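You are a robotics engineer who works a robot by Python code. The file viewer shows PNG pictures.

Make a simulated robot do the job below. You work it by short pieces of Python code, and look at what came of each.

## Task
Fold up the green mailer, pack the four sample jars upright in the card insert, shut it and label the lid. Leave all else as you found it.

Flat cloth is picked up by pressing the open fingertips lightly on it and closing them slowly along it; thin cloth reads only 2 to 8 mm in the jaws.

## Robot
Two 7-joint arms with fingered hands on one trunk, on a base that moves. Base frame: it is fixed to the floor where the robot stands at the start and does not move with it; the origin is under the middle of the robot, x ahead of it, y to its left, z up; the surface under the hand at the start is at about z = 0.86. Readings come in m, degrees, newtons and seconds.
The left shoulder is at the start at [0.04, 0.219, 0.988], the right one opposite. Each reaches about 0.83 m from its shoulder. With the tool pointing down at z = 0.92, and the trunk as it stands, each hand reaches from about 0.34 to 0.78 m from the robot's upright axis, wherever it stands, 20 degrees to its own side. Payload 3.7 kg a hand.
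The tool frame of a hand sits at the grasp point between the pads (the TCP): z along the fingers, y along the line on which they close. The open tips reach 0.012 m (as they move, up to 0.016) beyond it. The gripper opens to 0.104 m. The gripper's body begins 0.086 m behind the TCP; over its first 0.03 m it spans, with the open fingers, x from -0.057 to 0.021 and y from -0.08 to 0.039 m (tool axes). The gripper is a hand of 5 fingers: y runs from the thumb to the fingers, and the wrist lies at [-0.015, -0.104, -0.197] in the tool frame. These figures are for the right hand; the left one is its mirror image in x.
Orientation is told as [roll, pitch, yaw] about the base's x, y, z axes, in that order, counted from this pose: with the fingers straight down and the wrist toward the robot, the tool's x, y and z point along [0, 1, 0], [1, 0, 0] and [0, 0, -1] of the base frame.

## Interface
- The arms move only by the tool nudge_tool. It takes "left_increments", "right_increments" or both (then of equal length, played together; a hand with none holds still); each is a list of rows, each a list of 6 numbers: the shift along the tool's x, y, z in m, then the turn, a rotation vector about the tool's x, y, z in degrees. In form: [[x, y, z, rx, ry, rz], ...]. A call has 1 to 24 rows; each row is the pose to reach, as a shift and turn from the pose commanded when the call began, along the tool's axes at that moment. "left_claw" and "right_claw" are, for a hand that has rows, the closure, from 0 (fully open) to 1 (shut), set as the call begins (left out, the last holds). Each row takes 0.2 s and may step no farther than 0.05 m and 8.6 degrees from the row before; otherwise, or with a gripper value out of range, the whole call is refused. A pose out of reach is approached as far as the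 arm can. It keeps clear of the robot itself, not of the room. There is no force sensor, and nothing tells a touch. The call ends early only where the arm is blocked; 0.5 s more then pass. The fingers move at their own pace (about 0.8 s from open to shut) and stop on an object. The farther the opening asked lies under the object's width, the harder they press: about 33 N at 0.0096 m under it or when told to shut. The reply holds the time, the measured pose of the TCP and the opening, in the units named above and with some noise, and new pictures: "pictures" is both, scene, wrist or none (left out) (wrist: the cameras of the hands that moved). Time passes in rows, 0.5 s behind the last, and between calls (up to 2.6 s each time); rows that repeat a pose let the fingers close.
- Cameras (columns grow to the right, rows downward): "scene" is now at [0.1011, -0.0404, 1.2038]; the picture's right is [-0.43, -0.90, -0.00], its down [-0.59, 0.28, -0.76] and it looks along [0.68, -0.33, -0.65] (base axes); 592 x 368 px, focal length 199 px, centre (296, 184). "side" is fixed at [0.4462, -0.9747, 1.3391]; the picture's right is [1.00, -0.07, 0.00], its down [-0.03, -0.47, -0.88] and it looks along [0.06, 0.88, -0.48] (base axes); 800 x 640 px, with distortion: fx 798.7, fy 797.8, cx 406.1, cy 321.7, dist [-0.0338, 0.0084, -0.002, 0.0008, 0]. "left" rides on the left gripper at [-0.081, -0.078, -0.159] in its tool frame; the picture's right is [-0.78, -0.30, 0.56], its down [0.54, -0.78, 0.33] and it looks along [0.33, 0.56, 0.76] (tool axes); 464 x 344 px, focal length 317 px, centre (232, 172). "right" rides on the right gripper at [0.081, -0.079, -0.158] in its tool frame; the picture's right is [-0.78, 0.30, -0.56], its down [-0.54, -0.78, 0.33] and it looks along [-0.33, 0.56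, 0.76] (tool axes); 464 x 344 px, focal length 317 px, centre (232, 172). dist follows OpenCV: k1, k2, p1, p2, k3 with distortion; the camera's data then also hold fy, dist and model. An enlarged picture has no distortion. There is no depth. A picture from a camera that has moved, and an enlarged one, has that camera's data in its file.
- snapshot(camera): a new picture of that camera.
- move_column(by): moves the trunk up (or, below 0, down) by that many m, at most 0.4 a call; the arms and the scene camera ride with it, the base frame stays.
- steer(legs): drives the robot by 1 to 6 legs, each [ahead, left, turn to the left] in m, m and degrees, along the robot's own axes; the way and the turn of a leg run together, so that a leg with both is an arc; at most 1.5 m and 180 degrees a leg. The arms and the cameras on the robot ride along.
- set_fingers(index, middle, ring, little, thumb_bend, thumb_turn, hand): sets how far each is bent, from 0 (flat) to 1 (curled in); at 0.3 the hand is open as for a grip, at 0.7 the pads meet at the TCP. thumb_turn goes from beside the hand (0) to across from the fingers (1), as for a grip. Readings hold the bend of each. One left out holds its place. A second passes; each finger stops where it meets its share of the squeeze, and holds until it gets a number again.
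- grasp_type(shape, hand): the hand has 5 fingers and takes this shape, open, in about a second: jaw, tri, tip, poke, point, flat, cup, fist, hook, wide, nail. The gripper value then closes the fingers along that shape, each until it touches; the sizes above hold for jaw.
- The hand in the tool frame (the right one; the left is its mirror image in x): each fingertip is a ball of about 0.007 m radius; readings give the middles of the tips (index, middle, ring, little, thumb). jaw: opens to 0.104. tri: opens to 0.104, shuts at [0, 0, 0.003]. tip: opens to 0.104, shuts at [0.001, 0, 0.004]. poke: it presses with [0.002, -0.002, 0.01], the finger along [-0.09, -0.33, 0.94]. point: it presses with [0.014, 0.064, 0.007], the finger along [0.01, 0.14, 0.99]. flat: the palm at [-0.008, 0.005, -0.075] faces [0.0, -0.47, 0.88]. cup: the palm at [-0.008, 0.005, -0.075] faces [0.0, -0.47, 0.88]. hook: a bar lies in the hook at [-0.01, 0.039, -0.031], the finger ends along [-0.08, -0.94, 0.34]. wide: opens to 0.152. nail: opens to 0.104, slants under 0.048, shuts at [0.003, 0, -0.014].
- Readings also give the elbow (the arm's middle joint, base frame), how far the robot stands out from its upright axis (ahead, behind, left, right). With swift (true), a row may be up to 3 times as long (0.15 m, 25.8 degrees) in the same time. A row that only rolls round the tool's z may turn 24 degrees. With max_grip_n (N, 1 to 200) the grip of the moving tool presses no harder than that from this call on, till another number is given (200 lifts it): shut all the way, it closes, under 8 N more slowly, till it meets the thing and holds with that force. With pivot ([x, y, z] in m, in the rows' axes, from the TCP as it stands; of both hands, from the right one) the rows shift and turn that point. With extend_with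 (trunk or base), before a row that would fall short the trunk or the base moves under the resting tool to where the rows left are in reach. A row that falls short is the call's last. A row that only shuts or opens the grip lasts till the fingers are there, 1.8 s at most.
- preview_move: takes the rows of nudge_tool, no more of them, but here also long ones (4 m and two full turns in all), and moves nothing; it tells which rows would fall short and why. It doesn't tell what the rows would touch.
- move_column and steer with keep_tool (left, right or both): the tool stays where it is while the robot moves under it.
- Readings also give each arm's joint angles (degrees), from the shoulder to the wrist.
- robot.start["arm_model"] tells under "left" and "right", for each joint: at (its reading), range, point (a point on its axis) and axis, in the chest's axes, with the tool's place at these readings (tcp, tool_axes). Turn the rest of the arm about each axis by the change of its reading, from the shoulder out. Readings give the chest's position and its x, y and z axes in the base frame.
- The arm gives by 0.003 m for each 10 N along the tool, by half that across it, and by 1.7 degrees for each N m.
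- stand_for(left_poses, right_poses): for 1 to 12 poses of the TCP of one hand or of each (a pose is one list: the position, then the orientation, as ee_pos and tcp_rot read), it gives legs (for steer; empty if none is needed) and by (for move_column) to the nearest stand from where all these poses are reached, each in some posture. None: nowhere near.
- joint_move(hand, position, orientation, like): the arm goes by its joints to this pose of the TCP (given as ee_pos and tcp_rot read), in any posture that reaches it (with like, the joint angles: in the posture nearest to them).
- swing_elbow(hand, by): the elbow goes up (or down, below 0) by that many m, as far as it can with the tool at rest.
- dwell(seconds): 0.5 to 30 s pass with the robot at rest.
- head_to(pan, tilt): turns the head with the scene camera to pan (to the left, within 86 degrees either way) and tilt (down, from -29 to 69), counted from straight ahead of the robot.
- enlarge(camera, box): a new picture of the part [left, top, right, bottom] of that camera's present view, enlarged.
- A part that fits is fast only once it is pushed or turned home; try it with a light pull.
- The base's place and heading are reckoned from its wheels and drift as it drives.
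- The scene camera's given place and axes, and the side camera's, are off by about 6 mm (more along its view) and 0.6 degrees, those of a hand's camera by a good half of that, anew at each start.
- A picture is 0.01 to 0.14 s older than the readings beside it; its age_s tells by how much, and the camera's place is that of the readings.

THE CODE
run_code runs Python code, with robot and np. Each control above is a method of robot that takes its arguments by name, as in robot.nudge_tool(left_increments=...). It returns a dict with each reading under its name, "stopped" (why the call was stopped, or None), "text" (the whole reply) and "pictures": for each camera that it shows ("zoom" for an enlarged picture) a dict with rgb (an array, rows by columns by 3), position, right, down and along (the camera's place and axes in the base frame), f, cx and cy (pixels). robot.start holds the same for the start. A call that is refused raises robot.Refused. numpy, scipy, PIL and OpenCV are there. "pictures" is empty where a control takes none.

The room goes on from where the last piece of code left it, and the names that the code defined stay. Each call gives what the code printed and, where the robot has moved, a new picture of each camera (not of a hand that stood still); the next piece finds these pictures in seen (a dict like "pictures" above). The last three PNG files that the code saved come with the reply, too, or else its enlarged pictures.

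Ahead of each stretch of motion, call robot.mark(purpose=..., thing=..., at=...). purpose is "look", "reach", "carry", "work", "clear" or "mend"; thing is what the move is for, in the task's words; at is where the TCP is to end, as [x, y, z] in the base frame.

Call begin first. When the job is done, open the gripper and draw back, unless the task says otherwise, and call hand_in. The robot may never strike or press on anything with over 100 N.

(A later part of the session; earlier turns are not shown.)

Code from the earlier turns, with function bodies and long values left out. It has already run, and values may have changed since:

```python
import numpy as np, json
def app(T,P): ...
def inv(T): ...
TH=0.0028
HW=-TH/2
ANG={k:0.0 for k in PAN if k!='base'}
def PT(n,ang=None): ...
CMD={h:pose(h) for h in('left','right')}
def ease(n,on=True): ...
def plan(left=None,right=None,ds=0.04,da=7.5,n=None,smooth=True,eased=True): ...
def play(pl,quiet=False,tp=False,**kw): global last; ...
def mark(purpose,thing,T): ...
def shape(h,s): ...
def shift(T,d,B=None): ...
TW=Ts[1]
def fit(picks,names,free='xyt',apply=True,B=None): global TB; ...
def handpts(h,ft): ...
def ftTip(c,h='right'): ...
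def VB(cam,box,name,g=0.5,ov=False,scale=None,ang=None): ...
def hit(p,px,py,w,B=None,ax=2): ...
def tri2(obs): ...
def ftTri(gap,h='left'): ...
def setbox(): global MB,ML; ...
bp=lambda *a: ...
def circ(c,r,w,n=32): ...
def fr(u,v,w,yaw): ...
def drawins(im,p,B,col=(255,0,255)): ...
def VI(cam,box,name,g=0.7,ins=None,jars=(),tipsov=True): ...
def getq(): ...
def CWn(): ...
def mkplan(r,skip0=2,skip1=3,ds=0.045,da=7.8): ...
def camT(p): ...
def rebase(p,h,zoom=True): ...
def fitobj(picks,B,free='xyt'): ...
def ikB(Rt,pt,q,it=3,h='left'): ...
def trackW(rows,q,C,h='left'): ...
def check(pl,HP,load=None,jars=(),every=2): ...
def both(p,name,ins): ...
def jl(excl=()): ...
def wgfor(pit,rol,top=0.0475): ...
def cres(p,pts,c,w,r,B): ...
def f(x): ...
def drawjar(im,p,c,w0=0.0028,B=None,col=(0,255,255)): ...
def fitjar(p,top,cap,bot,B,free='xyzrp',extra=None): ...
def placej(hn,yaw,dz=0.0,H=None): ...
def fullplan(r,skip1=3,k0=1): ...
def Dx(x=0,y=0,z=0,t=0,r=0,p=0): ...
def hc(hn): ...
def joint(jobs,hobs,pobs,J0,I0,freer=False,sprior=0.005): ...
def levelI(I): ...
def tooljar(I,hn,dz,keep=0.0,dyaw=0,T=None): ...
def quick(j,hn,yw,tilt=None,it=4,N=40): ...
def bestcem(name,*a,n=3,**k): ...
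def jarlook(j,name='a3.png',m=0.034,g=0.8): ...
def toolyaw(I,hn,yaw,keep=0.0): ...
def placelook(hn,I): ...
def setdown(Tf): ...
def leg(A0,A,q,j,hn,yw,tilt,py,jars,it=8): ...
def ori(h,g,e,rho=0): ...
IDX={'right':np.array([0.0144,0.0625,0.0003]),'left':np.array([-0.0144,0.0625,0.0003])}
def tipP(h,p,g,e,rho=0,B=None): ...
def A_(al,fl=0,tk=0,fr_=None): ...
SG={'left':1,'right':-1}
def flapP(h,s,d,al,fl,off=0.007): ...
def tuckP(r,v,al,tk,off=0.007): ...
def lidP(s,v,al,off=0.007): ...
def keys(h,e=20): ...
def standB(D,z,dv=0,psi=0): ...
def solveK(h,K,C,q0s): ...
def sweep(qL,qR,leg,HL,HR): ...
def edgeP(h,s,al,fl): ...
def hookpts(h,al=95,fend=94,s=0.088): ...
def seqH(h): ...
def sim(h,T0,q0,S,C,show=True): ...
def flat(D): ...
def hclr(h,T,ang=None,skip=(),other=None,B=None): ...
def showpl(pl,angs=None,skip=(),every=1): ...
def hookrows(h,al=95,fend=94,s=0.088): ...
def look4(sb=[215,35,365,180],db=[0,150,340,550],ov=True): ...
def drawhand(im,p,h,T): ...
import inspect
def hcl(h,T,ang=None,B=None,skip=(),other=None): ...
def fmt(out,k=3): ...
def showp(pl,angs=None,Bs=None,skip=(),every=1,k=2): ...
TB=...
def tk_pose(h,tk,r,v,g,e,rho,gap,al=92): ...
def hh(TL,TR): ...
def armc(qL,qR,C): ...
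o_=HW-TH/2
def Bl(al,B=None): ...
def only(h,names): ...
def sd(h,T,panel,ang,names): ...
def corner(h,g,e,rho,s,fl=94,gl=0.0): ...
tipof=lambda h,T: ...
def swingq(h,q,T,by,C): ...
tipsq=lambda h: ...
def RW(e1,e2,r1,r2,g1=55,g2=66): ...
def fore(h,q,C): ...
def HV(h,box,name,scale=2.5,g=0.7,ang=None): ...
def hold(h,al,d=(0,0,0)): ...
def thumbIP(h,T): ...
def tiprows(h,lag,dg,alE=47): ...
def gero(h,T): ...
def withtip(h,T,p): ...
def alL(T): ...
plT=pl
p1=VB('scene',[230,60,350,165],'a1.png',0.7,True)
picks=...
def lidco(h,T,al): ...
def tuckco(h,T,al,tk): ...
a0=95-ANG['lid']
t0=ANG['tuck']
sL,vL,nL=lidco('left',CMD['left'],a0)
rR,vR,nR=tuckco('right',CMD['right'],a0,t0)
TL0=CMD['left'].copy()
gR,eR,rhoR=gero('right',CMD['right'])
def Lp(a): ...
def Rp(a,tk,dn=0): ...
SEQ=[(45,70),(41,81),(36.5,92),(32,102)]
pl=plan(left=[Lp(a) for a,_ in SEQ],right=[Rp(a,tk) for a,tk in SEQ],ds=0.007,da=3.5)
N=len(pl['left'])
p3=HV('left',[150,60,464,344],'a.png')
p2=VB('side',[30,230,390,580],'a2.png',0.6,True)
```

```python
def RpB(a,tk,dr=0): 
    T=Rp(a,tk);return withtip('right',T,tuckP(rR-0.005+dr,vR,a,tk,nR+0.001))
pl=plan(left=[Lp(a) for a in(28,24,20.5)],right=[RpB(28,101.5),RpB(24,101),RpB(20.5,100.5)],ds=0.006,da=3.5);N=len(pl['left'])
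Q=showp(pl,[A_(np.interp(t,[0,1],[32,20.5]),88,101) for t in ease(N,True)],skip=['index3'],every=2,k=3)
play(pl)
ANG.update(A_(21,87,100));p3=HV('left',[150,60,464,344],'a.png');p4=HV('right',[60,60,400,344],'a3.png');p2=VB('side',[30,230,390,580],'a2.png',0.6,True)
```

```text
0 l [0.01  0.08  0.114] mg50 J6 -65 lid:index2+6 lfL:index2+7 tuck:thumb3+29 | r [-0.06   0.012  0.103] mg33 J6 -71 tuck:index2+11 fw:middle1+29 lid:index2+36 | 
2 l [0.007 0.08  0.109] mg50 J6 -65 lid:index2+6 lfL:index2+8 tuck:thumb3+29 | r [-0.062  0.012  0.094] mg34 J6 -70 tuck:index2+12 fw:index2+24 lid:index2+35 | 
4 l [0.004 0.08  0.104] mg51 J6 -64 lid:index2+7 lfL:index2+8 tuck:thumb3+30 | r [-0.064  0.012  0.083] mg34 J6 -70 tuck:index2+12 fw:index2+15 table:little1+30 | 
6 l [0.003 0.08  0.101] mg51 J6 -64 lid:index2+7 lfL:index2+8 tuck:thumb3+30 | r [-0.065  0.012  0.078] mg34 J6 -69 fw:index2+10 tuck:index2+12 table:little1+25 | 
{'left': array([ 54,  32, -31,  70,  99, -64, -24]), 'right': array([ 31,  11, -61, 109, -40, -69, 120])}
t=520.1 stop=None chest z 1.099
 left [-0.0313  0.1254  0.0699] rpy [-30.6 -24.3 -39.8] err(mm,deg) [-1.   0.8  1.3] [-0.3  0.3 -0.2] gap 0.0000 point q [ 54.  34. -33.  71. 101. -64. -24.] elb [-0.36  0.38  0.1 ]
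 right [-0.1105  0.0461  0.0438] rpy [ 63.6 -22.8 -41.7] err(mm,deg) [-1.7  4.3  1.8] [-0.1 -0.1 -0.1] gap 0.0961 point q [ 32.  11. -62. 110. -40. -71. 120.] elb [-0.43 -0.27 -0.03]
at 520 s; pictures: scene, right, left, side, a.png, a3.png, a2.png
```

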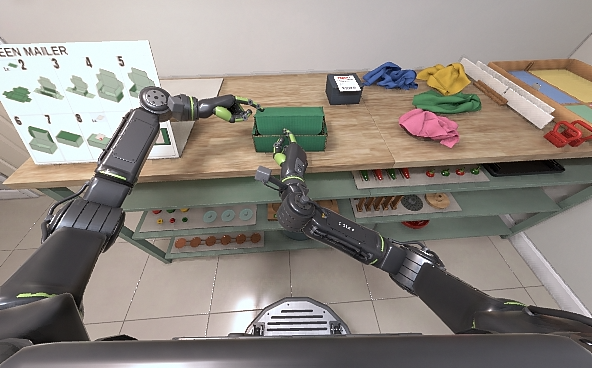

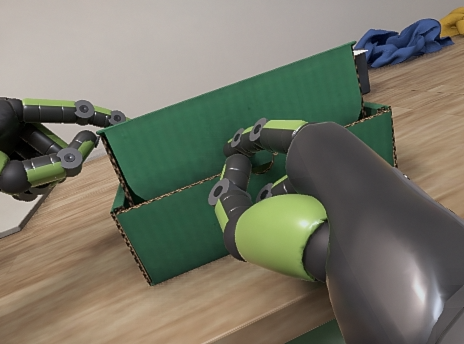

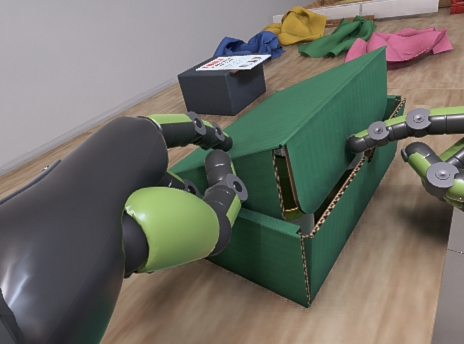

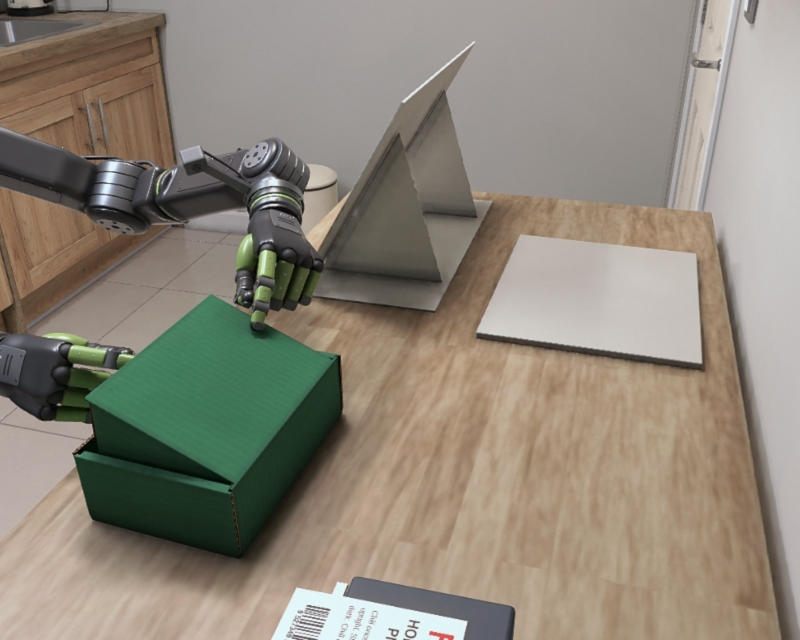

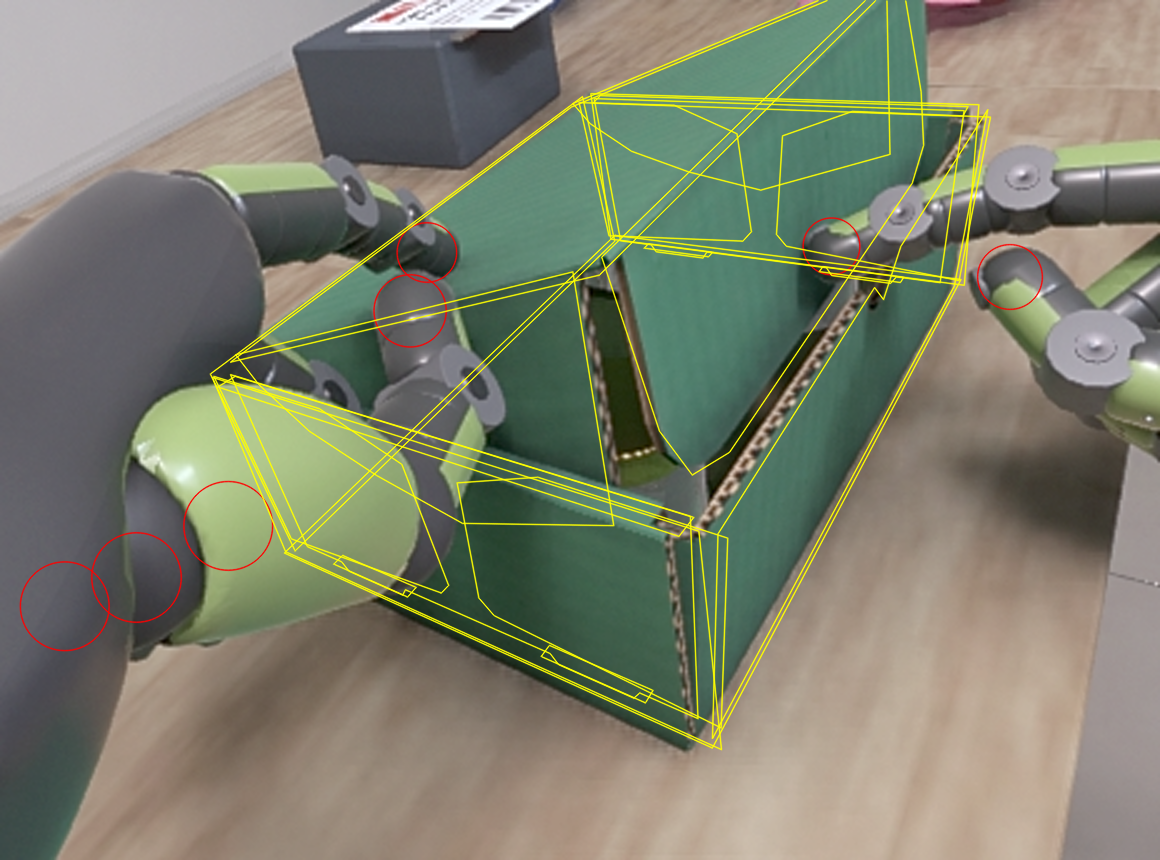

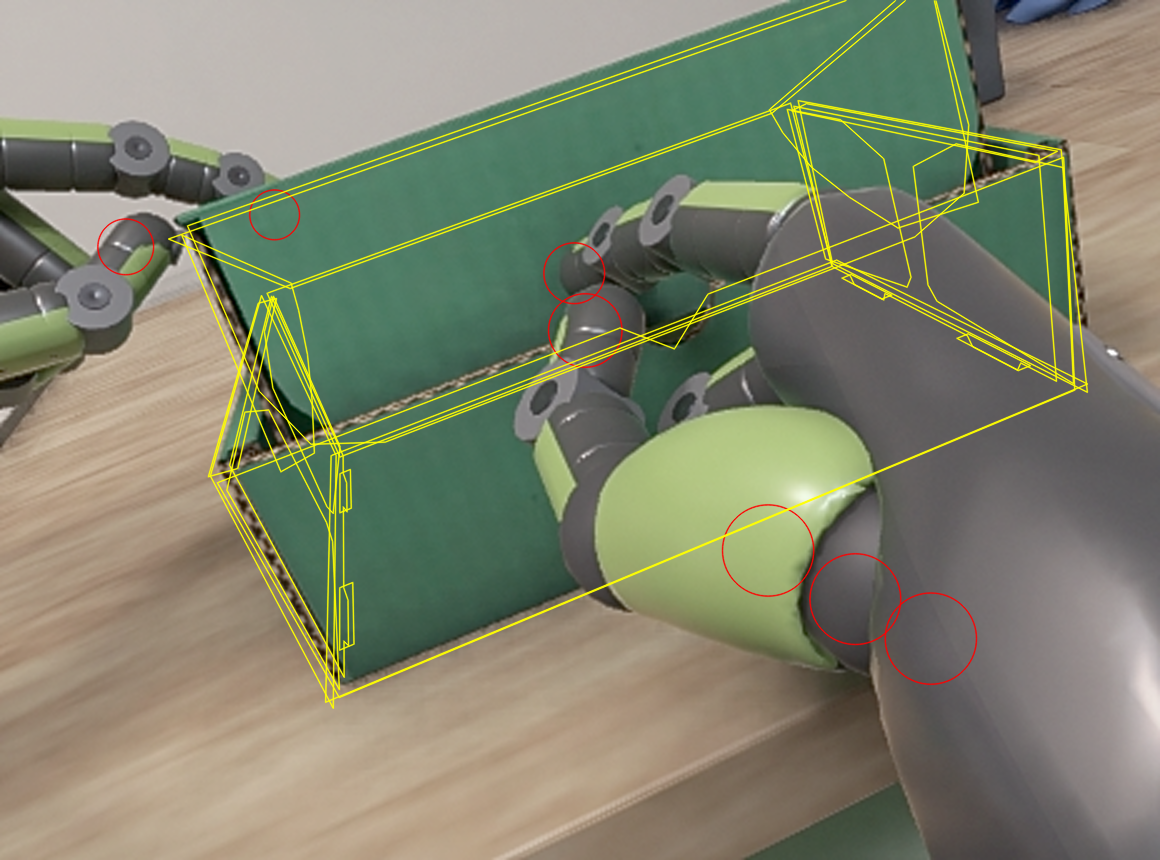

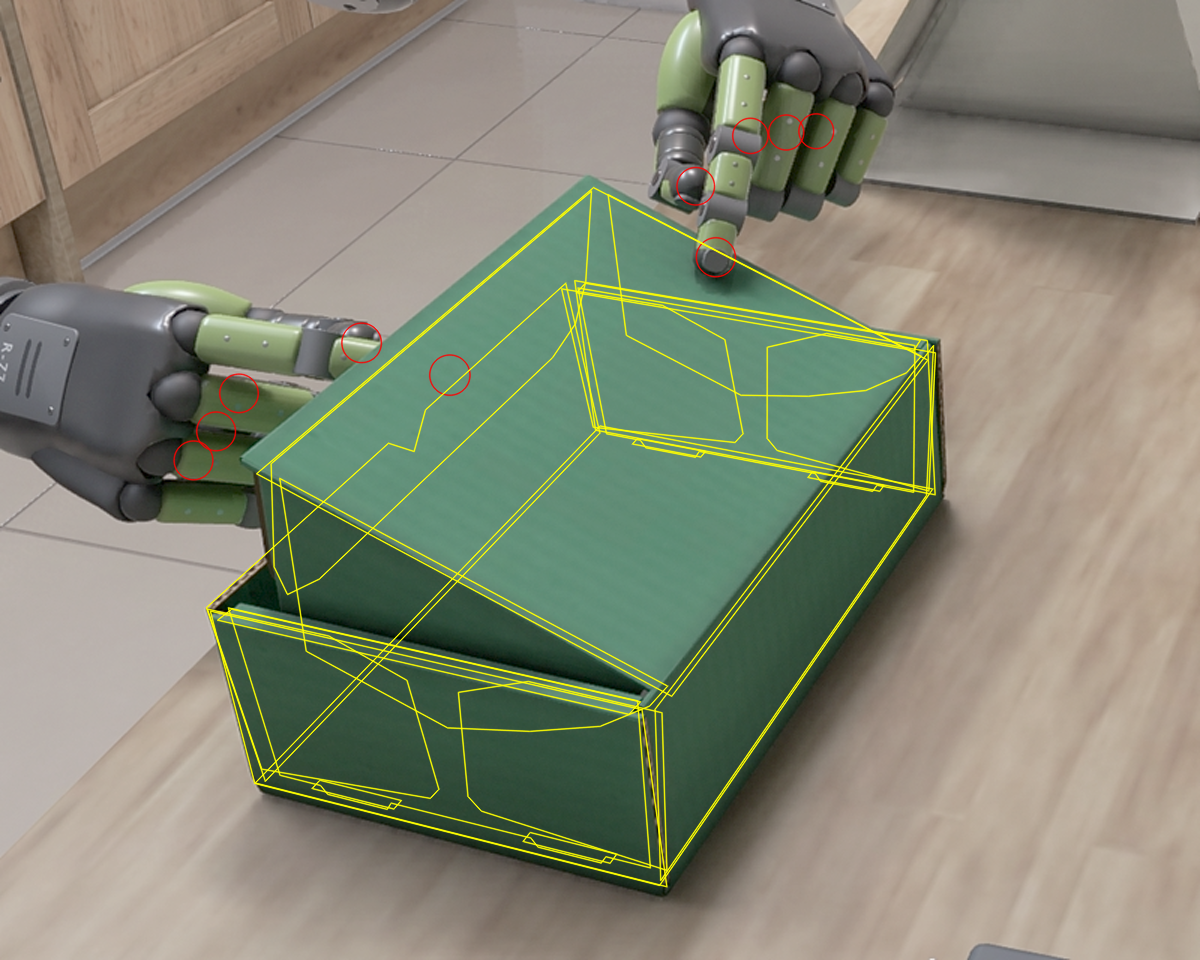

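```python
Tr=CMD['right'].copy()
Rw=[shift(Tr,[-0.012,0,0.001]),shift(Tr,[-0.026,-0.002,0.005]),shift(Tr,[-0.04,-0.008,0.014]),shift(Tr,[-0.05,-0.02,0.026])]
pl=plan(left=[Lp(a) for a in(19,13,5,-2.5)],right=Rw,ds=0.006,da=3.5);N=len(pl['left'])
# hold the lid back for the first rows, till the tuck lies on the wall
als=np.interp(np.arange(1,N+1),[0,2,N-1,N],[20.5,19.3,-1.5,-2.5]);pl['left']=[Lp(a) for a in als]
Q=showp(pl,[A_(max(a,0),88,88) for a in als],skip=['index3'],every=2,k=3)
mark('work','press the lid shut',pl['left'][-1]);play(pl,tp=True)
ANG.update(A_(0,87,85));p3=HV('left',[150,60,464,344],'a.png');p1=VB('scene',[235,80,345,170],'a1.png',0.7,True);p2=VB('side',[30,230,390,580],'a2.png',0.6,True)
```

```text
0 l [0.003 0.08  0.1  ] mg52 J6 -63 lid:index2+7 lfL:index2+8 stL:thumb2+30 | r [-0.067  0.012  0.078] mg34 J6 -71 tuck:index2+6 fw:index2+10 table:little1+25 | 
2 l [0.002 0.08  0.096] mg52 J6 -63 lid:index2+7 lfL:index2+9 stL:thumb2+27 | r [-0.078  0.012  0.079] mg32 J6 -72 fw:index2+16 tuck:index2+19 table:little1+30 | 
4 l [0.    0.08  0.091] mg52 J6 -63 lid:index2+7 lfL:index2+9 stL:thumb2+23 | r [-0.089  0.01   0.082] mg29 J6 -73 fw:index2+26 tuck:index2+32 table:little1+38 | 
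6 l [-0.001  0.08   0.085] mg52 J6 -63 lid:index2+8 lfL:index2+9 stL:thumb3+18 | r [-0.099  0.007  0.087] mg27 J6 -75 fw:index2+36 tuck:index2+44 lid:index2+46 | 
8 l [-0.001  0.08   0.079] mg53 J6 -62 lid:index2+8 lfL:index2+9 stL:thumb3+13 | r [-0.106  0.003  0.093] mg25 J6 -76 fw:index2+45 tuck:index2+54 lid:index2+55 | 
10 l [-0.002  0.08   0.073] mg53 J6 -62 lid:index2+8 stL:thumb3+8 swL:thumb3+8 | r [-0.112 -0.004  0.1  ] mg22 J6 -77 fw:index2+54 tuck:index2+66 lid:index2+67 | 
12 l [-0.001  0.08   0.069] mg53 J6 -62 stL:thumb3+4 lid:index2+4 swL:thumb3+5 | r [-0.115 -0.008  0.104] mg21 J6 -78 fw:index2+58 tuck:index2+71 lid:index2+71 | 
{'left': array([ 51,  33, -33,  71, 101, -62, -27]), 'right': array([ 28,  14, -62, 123, -40, -78, 115])}
t=523.2 stop=None chest z 1.101
 left [-0.0361  0.1243  0.0415] rpy [-30.4 -24.7 -39.8] err(mm,deg) [-1.2 -0.3  4.6] [-0.4 -0.1 -0.1] gap 0.0956 point q [ 50.  33. -32.  71. 101. -62. -28.] elb [-0.37  0.38  0.08]
    bend [0.3, 1.0, 1.0, 1.0, 0.98, 0.87] tips(tool) [[-0.0142, 0.0615, 0.0008], [0.01, -0.0076, -0.057], [0.0248, -0.0101, -0.0631], [0.0367, -0.0098, -0.0673], [-0.0178, 0.0308, -0.0273]]
    tips(box) [[-0.0034, 0.0806, 0.0731], [-0.0316, 0.1693, 0.0784], [-0.0224, 0.1824, 0.0753], [-0.0135, 0.1911, 0.0733], [-0.026, 0.1139, 0.0839]]
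 right [-0.1602  0.0258  0.0692] rpy [ 63.5 -22.6 -41.6] err(mm,deg) [-1.5  4.   1.2] [-0.   0.1  0. ] gap 0.0961 point q [ 28.  14. -62. 123. -40. -78. 114.] elb [-0.45 -0.28 -0.03]
    bend [0.29, 1.0, 1.0, 1.0, 0.99, 0.87] tips(tool) [[0.0138, 0.0633, -0.0011], [-0.01, -0.0072, -0.0575], [-0.025, -0.0086, -0.0619], [-0.0367, -0.0102, -0.0669], [0.0179, 0.0308, -0.0262]]
    tips(box) [[-0.1168, -0.0059, 0.1054], [-0.2071, -0.0073, 0.0819], [-0.2119, -0.0173, 0.0707], [-0.217, -0.0257, 0.0625], [-0.1572, 0.0024, 0.1066]]
at 523 s; pictures: scene, right, left, side, a.png, a1.png, a2.png
```

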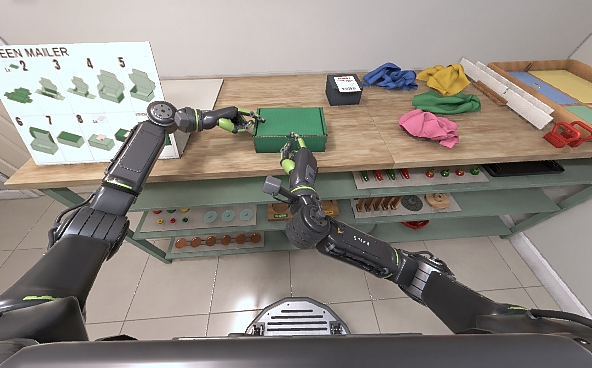

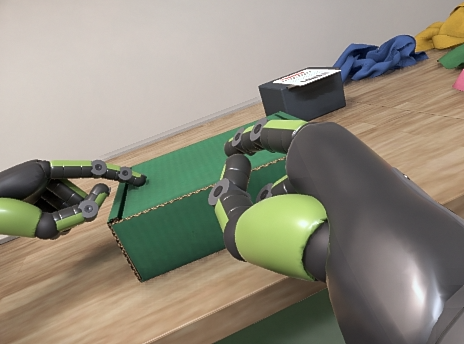

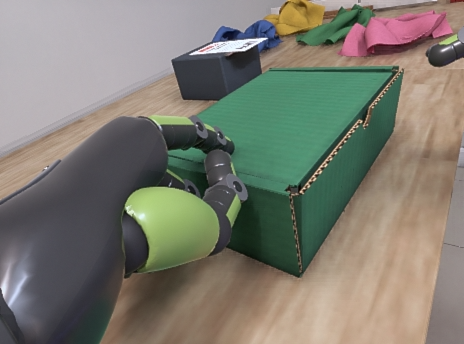

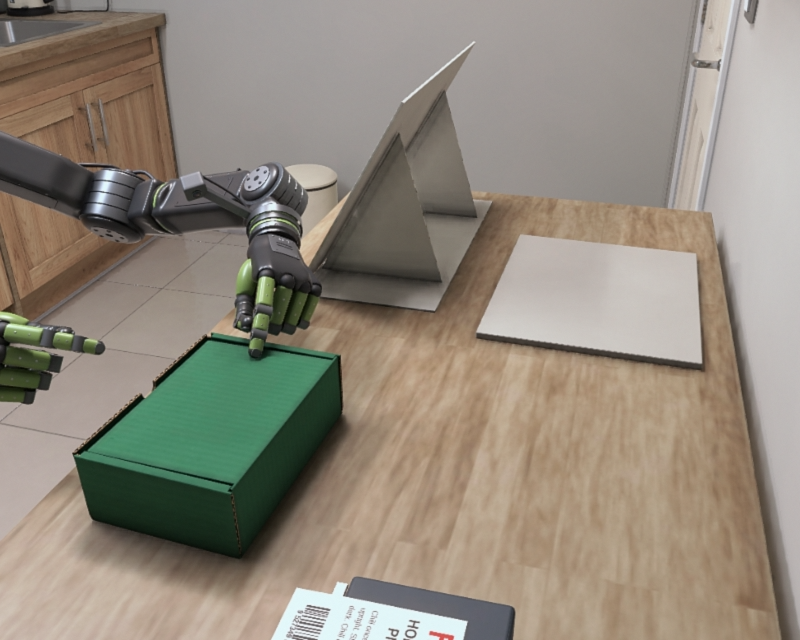

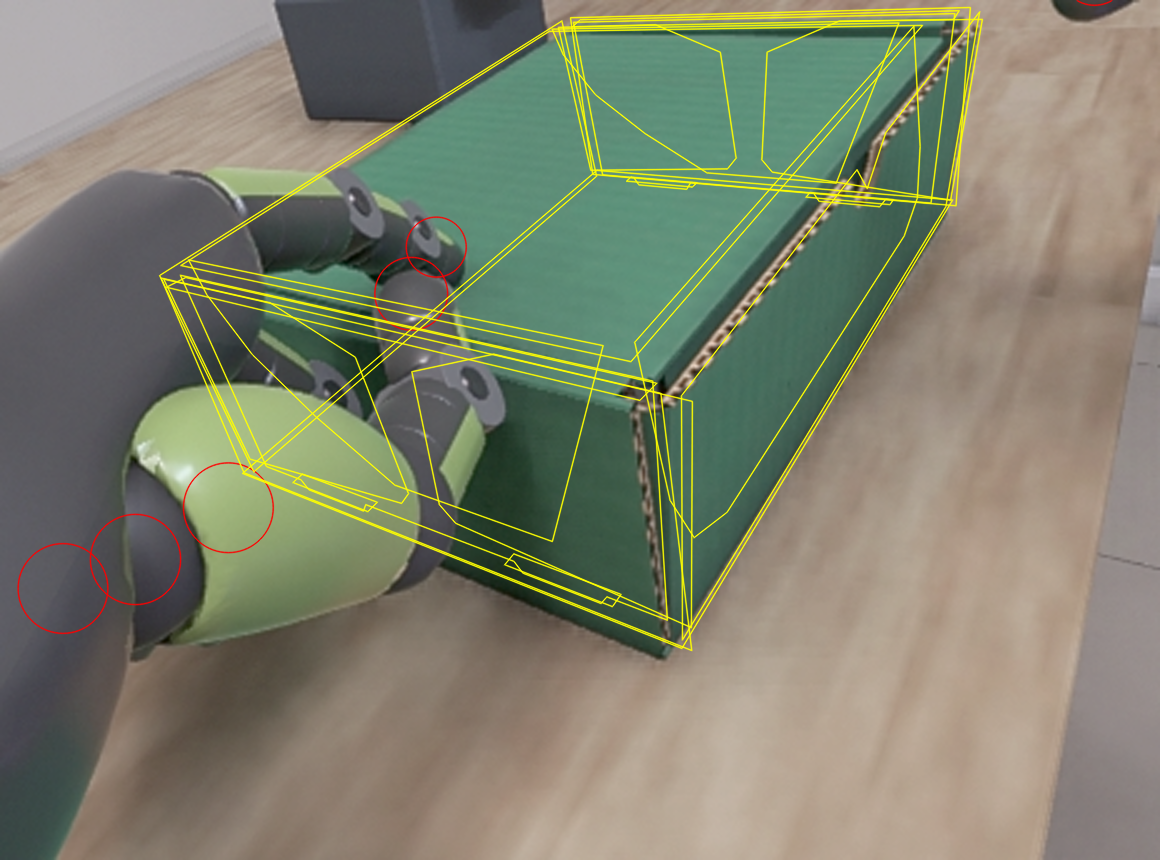

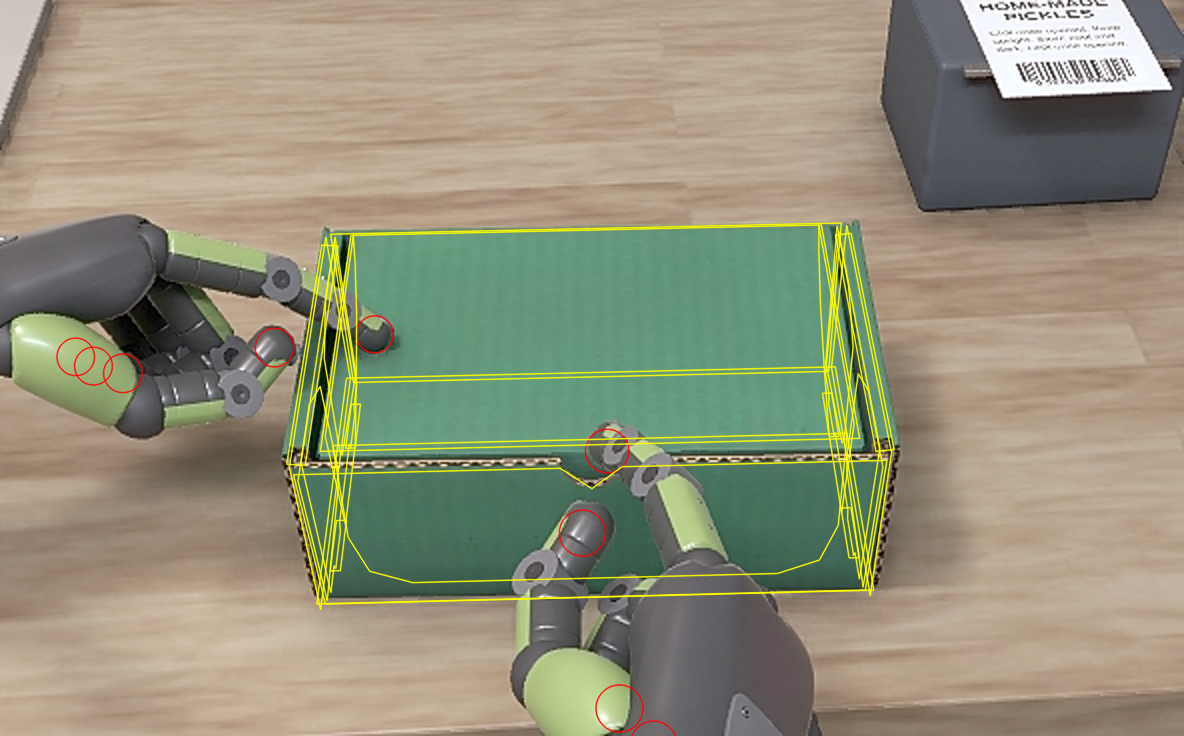

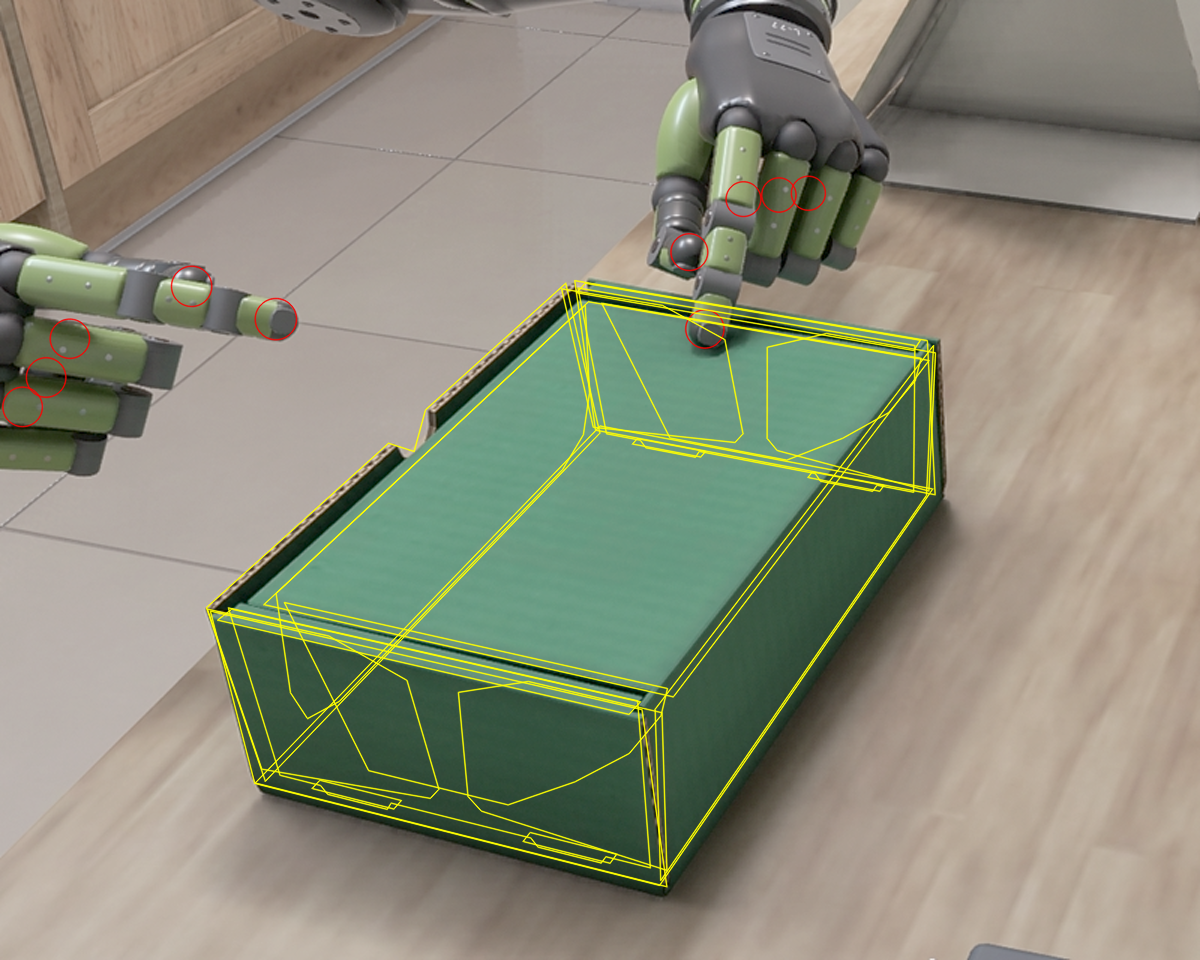

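```python
_=VB('scene',[85,120,180,165],'b1.png',1.0,False);_=VB('scene',[318,66,372,110],'b2.png',0.8,False);_=VB('side',[260,560,520,640],'b3.png',0.8,False)
```

```text
at 523 s; pictures: b1.png, b2.png, b3.png
```

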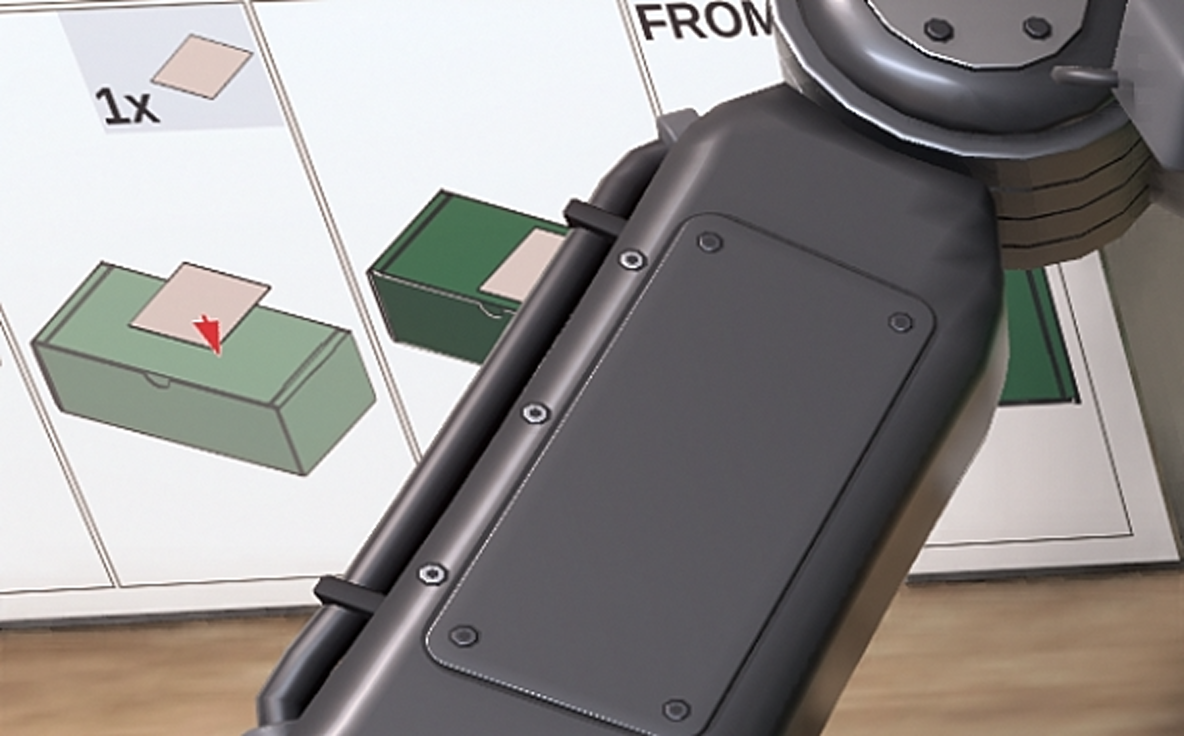

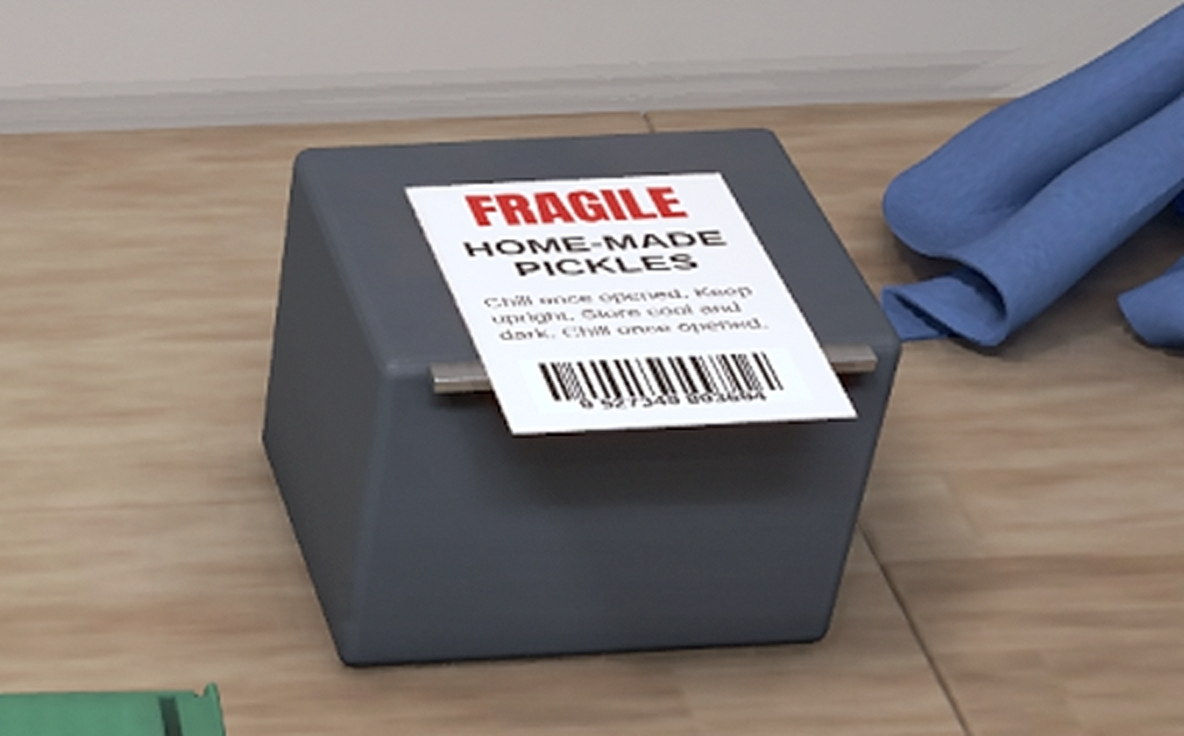

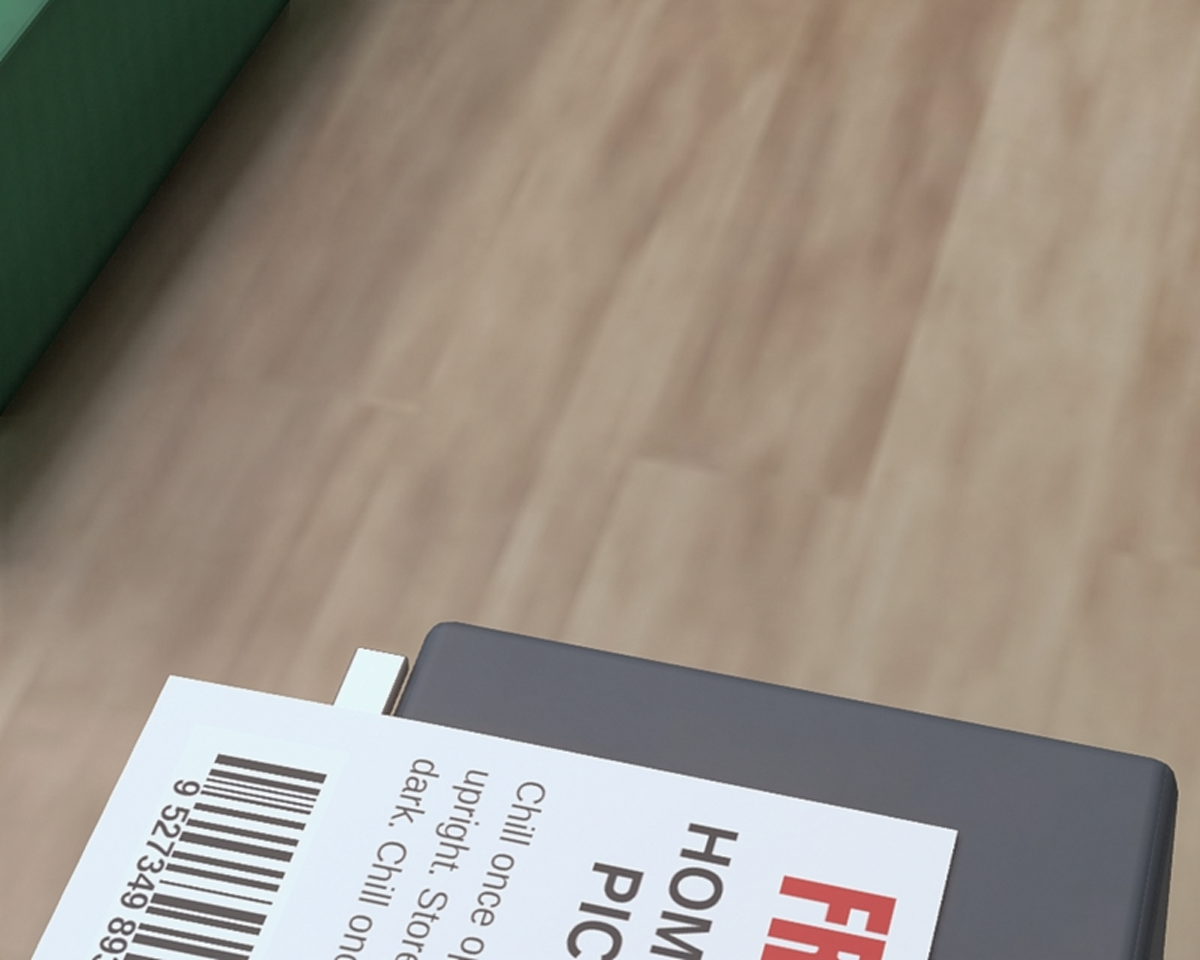

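```python
ps=VB('scene',[318,66,372,110],'b2.png',0.8,False);pd=VB('side',[260,560,520,640],'b3.png',0.8,False);pr=VB('right',[250,55,360,125],'b1.png',0.8,False)
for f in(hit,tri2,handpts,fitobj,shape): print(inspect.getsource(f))
print(ftTri)
```

```text
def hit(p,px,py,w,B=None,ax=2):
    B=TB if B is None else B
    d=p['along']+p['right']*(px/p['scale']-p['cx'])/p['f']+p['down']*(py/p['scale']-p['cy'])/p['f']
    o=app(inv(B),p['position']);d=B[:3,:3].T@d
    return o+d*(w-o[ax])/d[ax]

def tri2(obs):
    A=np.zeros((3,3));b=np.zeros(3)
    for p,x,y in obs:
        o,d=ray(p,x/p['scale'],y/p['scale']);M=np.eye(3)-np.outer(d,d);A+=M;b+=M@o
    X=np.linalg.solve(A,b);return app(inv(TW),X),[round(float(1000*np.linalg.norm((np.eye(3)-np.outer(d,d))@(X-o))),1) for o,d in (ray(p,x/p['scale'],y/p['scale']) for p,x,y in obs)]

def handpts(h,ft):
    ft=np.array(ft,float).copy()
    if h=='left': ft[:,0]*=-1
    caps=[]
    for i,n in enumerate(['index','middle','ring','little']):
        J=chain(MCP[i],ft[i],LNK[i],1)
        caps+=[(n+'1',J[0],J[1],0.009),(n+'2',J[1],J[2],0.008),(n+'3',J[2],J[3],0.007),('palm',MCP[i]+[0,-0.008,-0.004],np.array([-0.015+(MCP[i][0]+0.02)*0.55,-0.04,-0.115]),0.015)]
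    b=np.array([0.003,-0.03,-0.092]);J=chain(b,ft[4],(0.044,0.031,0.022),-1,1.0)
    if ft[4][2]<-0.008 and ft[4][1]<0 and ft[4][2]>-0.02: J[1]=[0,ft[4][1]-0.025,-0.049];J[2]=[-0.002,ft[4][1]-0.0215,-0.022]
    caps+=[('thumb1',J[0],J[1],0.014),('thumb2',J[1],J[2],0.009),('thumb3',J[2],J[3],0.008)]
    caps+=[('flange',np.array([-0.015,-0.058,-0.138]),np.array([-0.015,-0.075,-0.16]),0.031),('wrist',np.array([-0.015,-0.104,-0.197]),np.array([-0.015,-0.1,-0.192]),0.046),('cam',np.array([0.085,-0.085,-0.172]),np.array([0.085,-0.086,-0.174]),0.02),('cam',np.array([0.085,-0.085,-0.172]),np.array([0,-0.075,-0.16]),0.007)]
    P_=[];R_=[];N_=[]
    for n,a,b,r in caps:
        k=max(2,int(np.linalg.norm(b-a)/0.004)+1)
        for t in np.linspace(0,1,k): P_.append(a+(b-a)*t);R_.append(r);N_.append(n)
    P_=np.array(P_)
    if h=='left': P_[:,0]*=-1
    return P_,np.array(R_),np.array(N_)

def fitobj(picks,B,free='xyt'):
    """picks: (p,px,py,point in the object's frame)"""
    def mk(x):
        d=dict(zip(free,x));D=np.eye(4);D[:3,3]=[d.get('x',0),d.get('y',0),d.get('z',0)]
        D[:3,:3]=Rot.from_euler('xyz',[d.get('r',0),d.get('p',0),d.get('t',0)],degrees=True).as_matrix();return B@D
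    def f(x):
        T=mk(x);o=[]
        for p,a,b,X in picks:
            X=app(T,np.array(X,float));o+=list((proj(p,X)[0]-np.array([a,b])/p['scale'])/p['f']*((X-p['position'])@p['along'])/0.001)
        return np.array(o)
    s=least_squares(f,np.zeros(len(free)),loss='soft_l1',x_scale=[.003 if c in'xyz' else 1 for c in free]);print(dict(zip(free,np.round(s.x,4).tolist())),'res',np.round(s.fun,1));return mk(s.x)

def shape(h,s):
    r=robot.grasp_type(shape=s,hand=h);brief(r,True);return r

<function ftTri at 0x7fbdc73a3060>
at 523 s; pictures: b2.png, b3.png, b1.png
```

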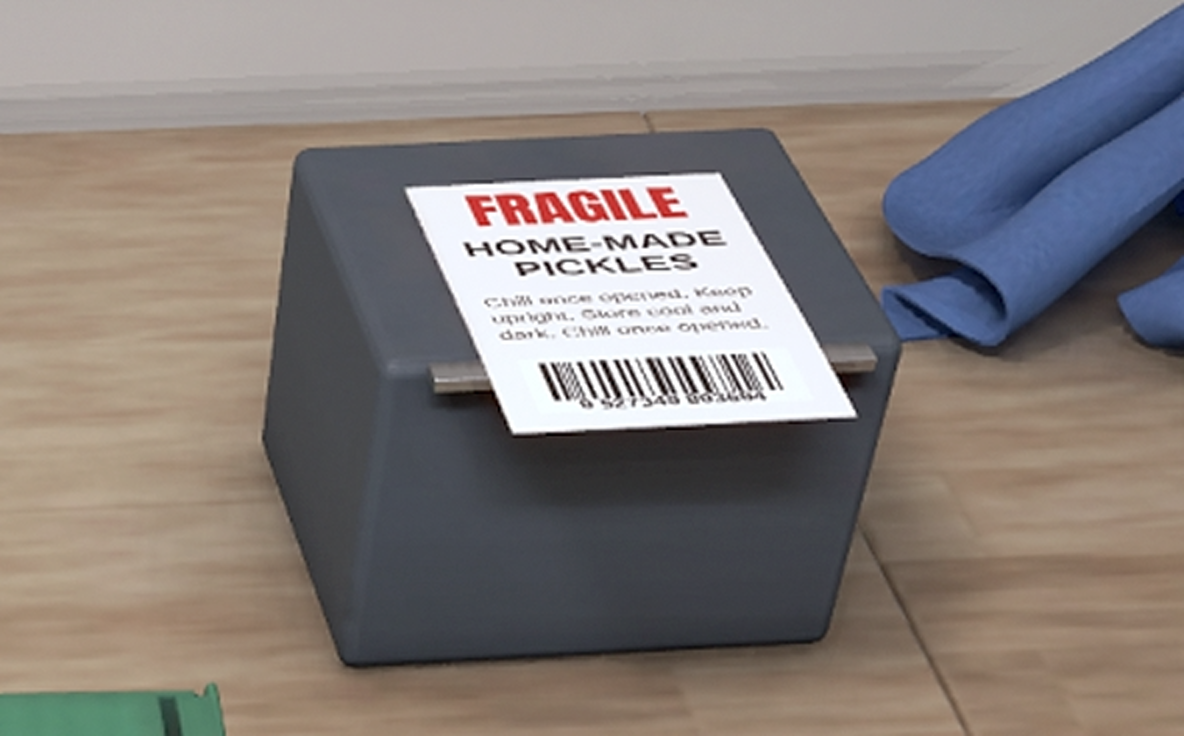

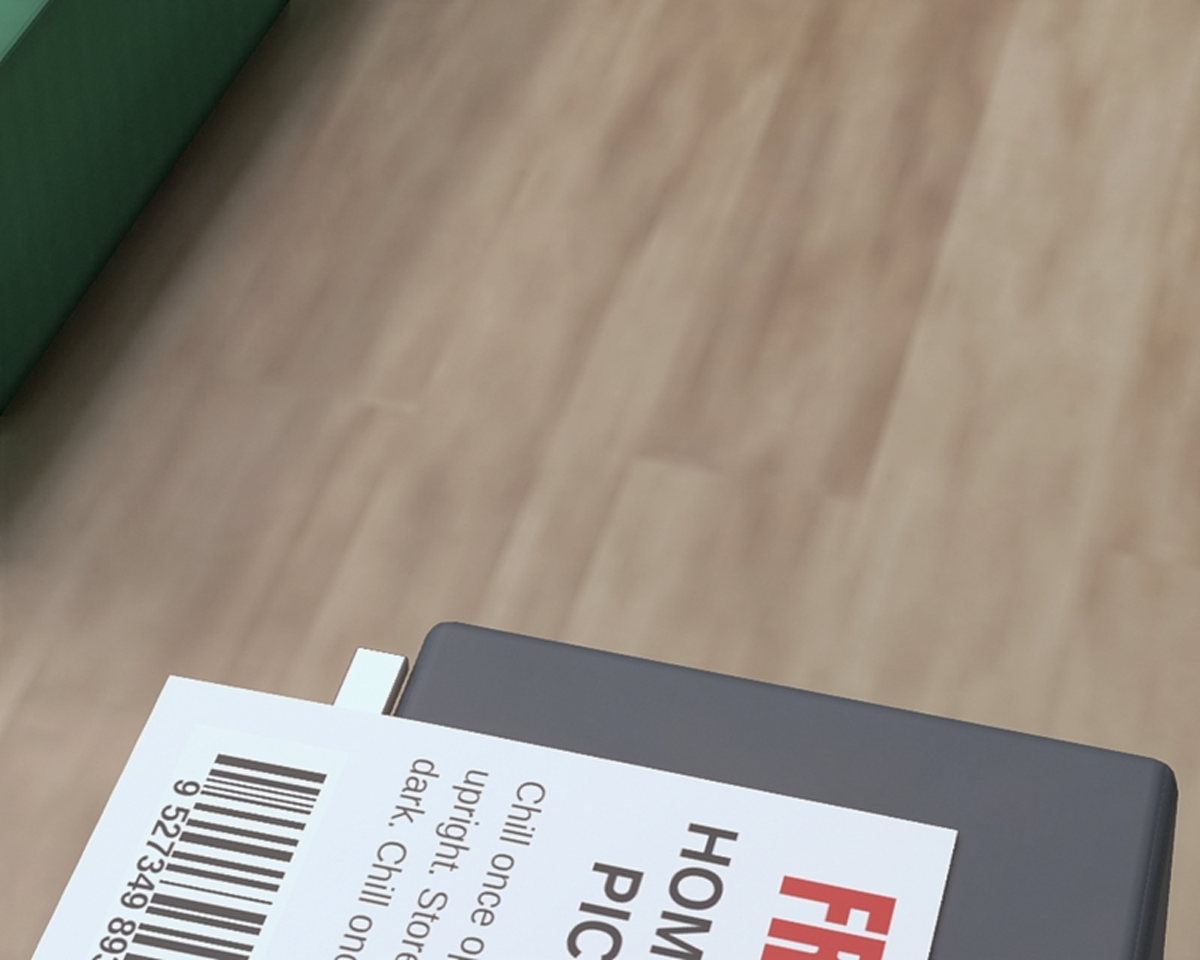

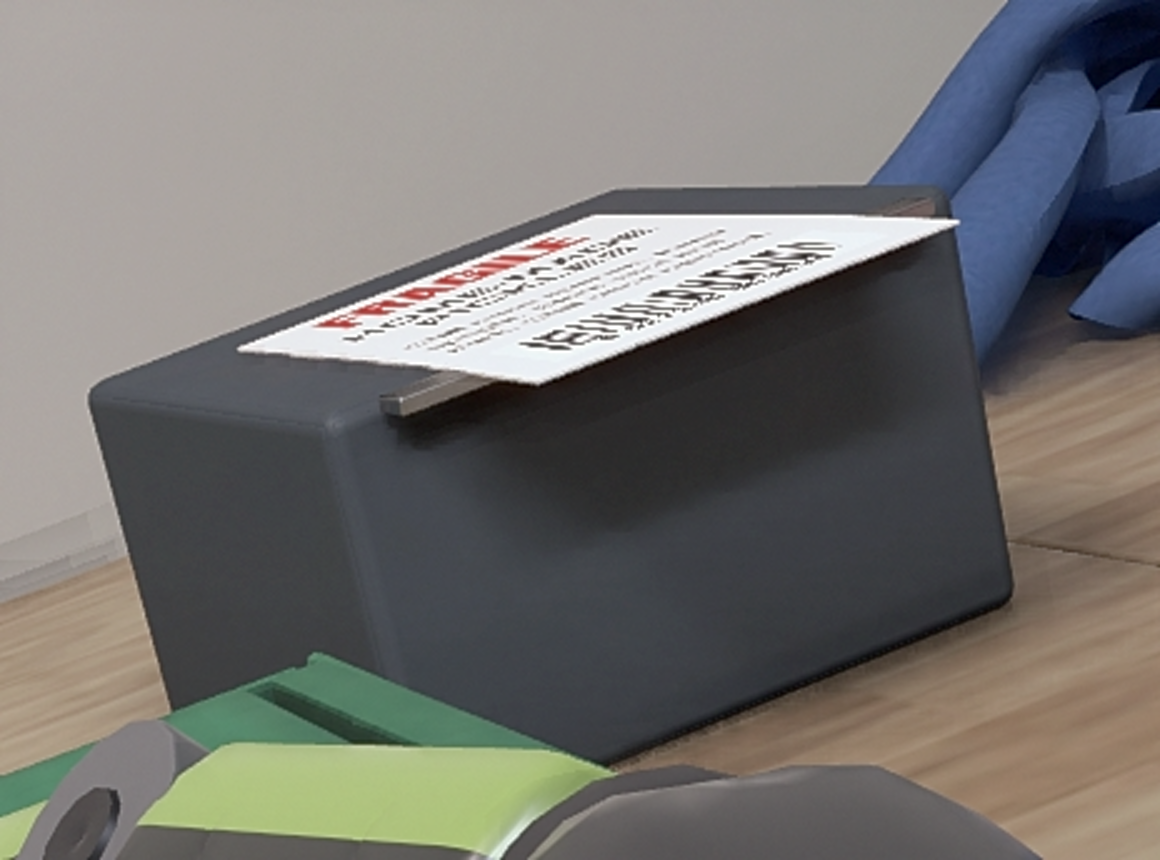

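```python
print('NL',tri2([(ps,513,434),(pd,171,676),(pr,538,385)]),tri2([(ps,513,434),(pd,171,676)]))
print('FL',tri2([(ps,405,187),(pd,957,830),(pr,238,349)]),tri2([(ps,405,187),(pd,957,830)]))
print('NR',tri2([(ps,858,417),(pr,960,221)]));print('FR',tri2([(ps,720,173),(pr,594,215)]))
print('bar',tri2([(ps,434,379),(pd,359,648),(pr,402,400)]))
for w in(0.072,0.074): print(w,[np.round(hit(ps,x,y,w,TW),4).tolist() for x,y in[(513,434),(858,417),(405,187),(720,173)]],[np.round(hit(pd,x,y,w,TW),4).tolist() for x,y in[(171,676),(957,830),(359,648)]])
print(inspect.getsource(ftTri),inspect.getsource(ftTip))
```

```text
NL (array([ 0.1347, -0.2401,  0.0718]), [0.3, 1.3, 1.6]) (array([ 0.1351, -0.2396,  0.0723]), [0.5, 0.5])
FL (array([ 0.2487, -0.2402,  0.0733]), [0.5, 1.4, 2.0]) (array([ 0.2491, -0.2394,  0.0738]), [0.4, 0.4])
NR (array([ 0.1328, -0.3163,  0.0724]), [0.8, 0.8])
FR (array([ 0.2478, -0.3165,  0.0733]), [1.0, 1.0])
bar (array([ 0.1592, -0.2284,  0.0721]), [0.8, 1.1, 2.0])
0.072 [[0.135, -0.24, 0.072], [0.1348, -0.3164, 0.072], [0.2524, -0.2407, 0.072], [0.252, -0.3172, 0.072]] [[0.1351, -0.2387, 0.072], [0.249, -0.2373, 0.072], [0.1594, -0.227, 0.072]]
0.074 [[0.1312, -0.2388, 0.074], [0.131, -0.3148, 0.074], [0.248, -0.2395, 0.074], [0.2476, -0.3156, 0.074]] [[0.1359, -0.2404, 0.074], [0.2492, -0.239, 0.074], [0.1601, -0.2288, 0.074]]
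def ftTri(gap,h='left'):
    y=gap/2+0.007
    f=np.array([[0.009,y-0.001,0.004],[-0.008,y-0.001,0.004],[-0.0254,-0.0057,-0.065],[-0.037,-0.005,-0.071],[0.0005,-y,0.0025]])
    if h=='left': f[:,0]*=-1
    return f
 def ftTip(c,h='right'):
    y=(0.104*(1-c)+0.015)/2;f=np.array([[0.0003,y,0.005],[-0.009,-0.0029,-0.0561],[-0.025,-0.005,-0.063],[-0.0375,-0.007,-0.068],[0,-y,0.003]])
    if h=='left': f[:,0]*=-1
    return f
at 523 s; pictures: none, as the robot has not moved
```

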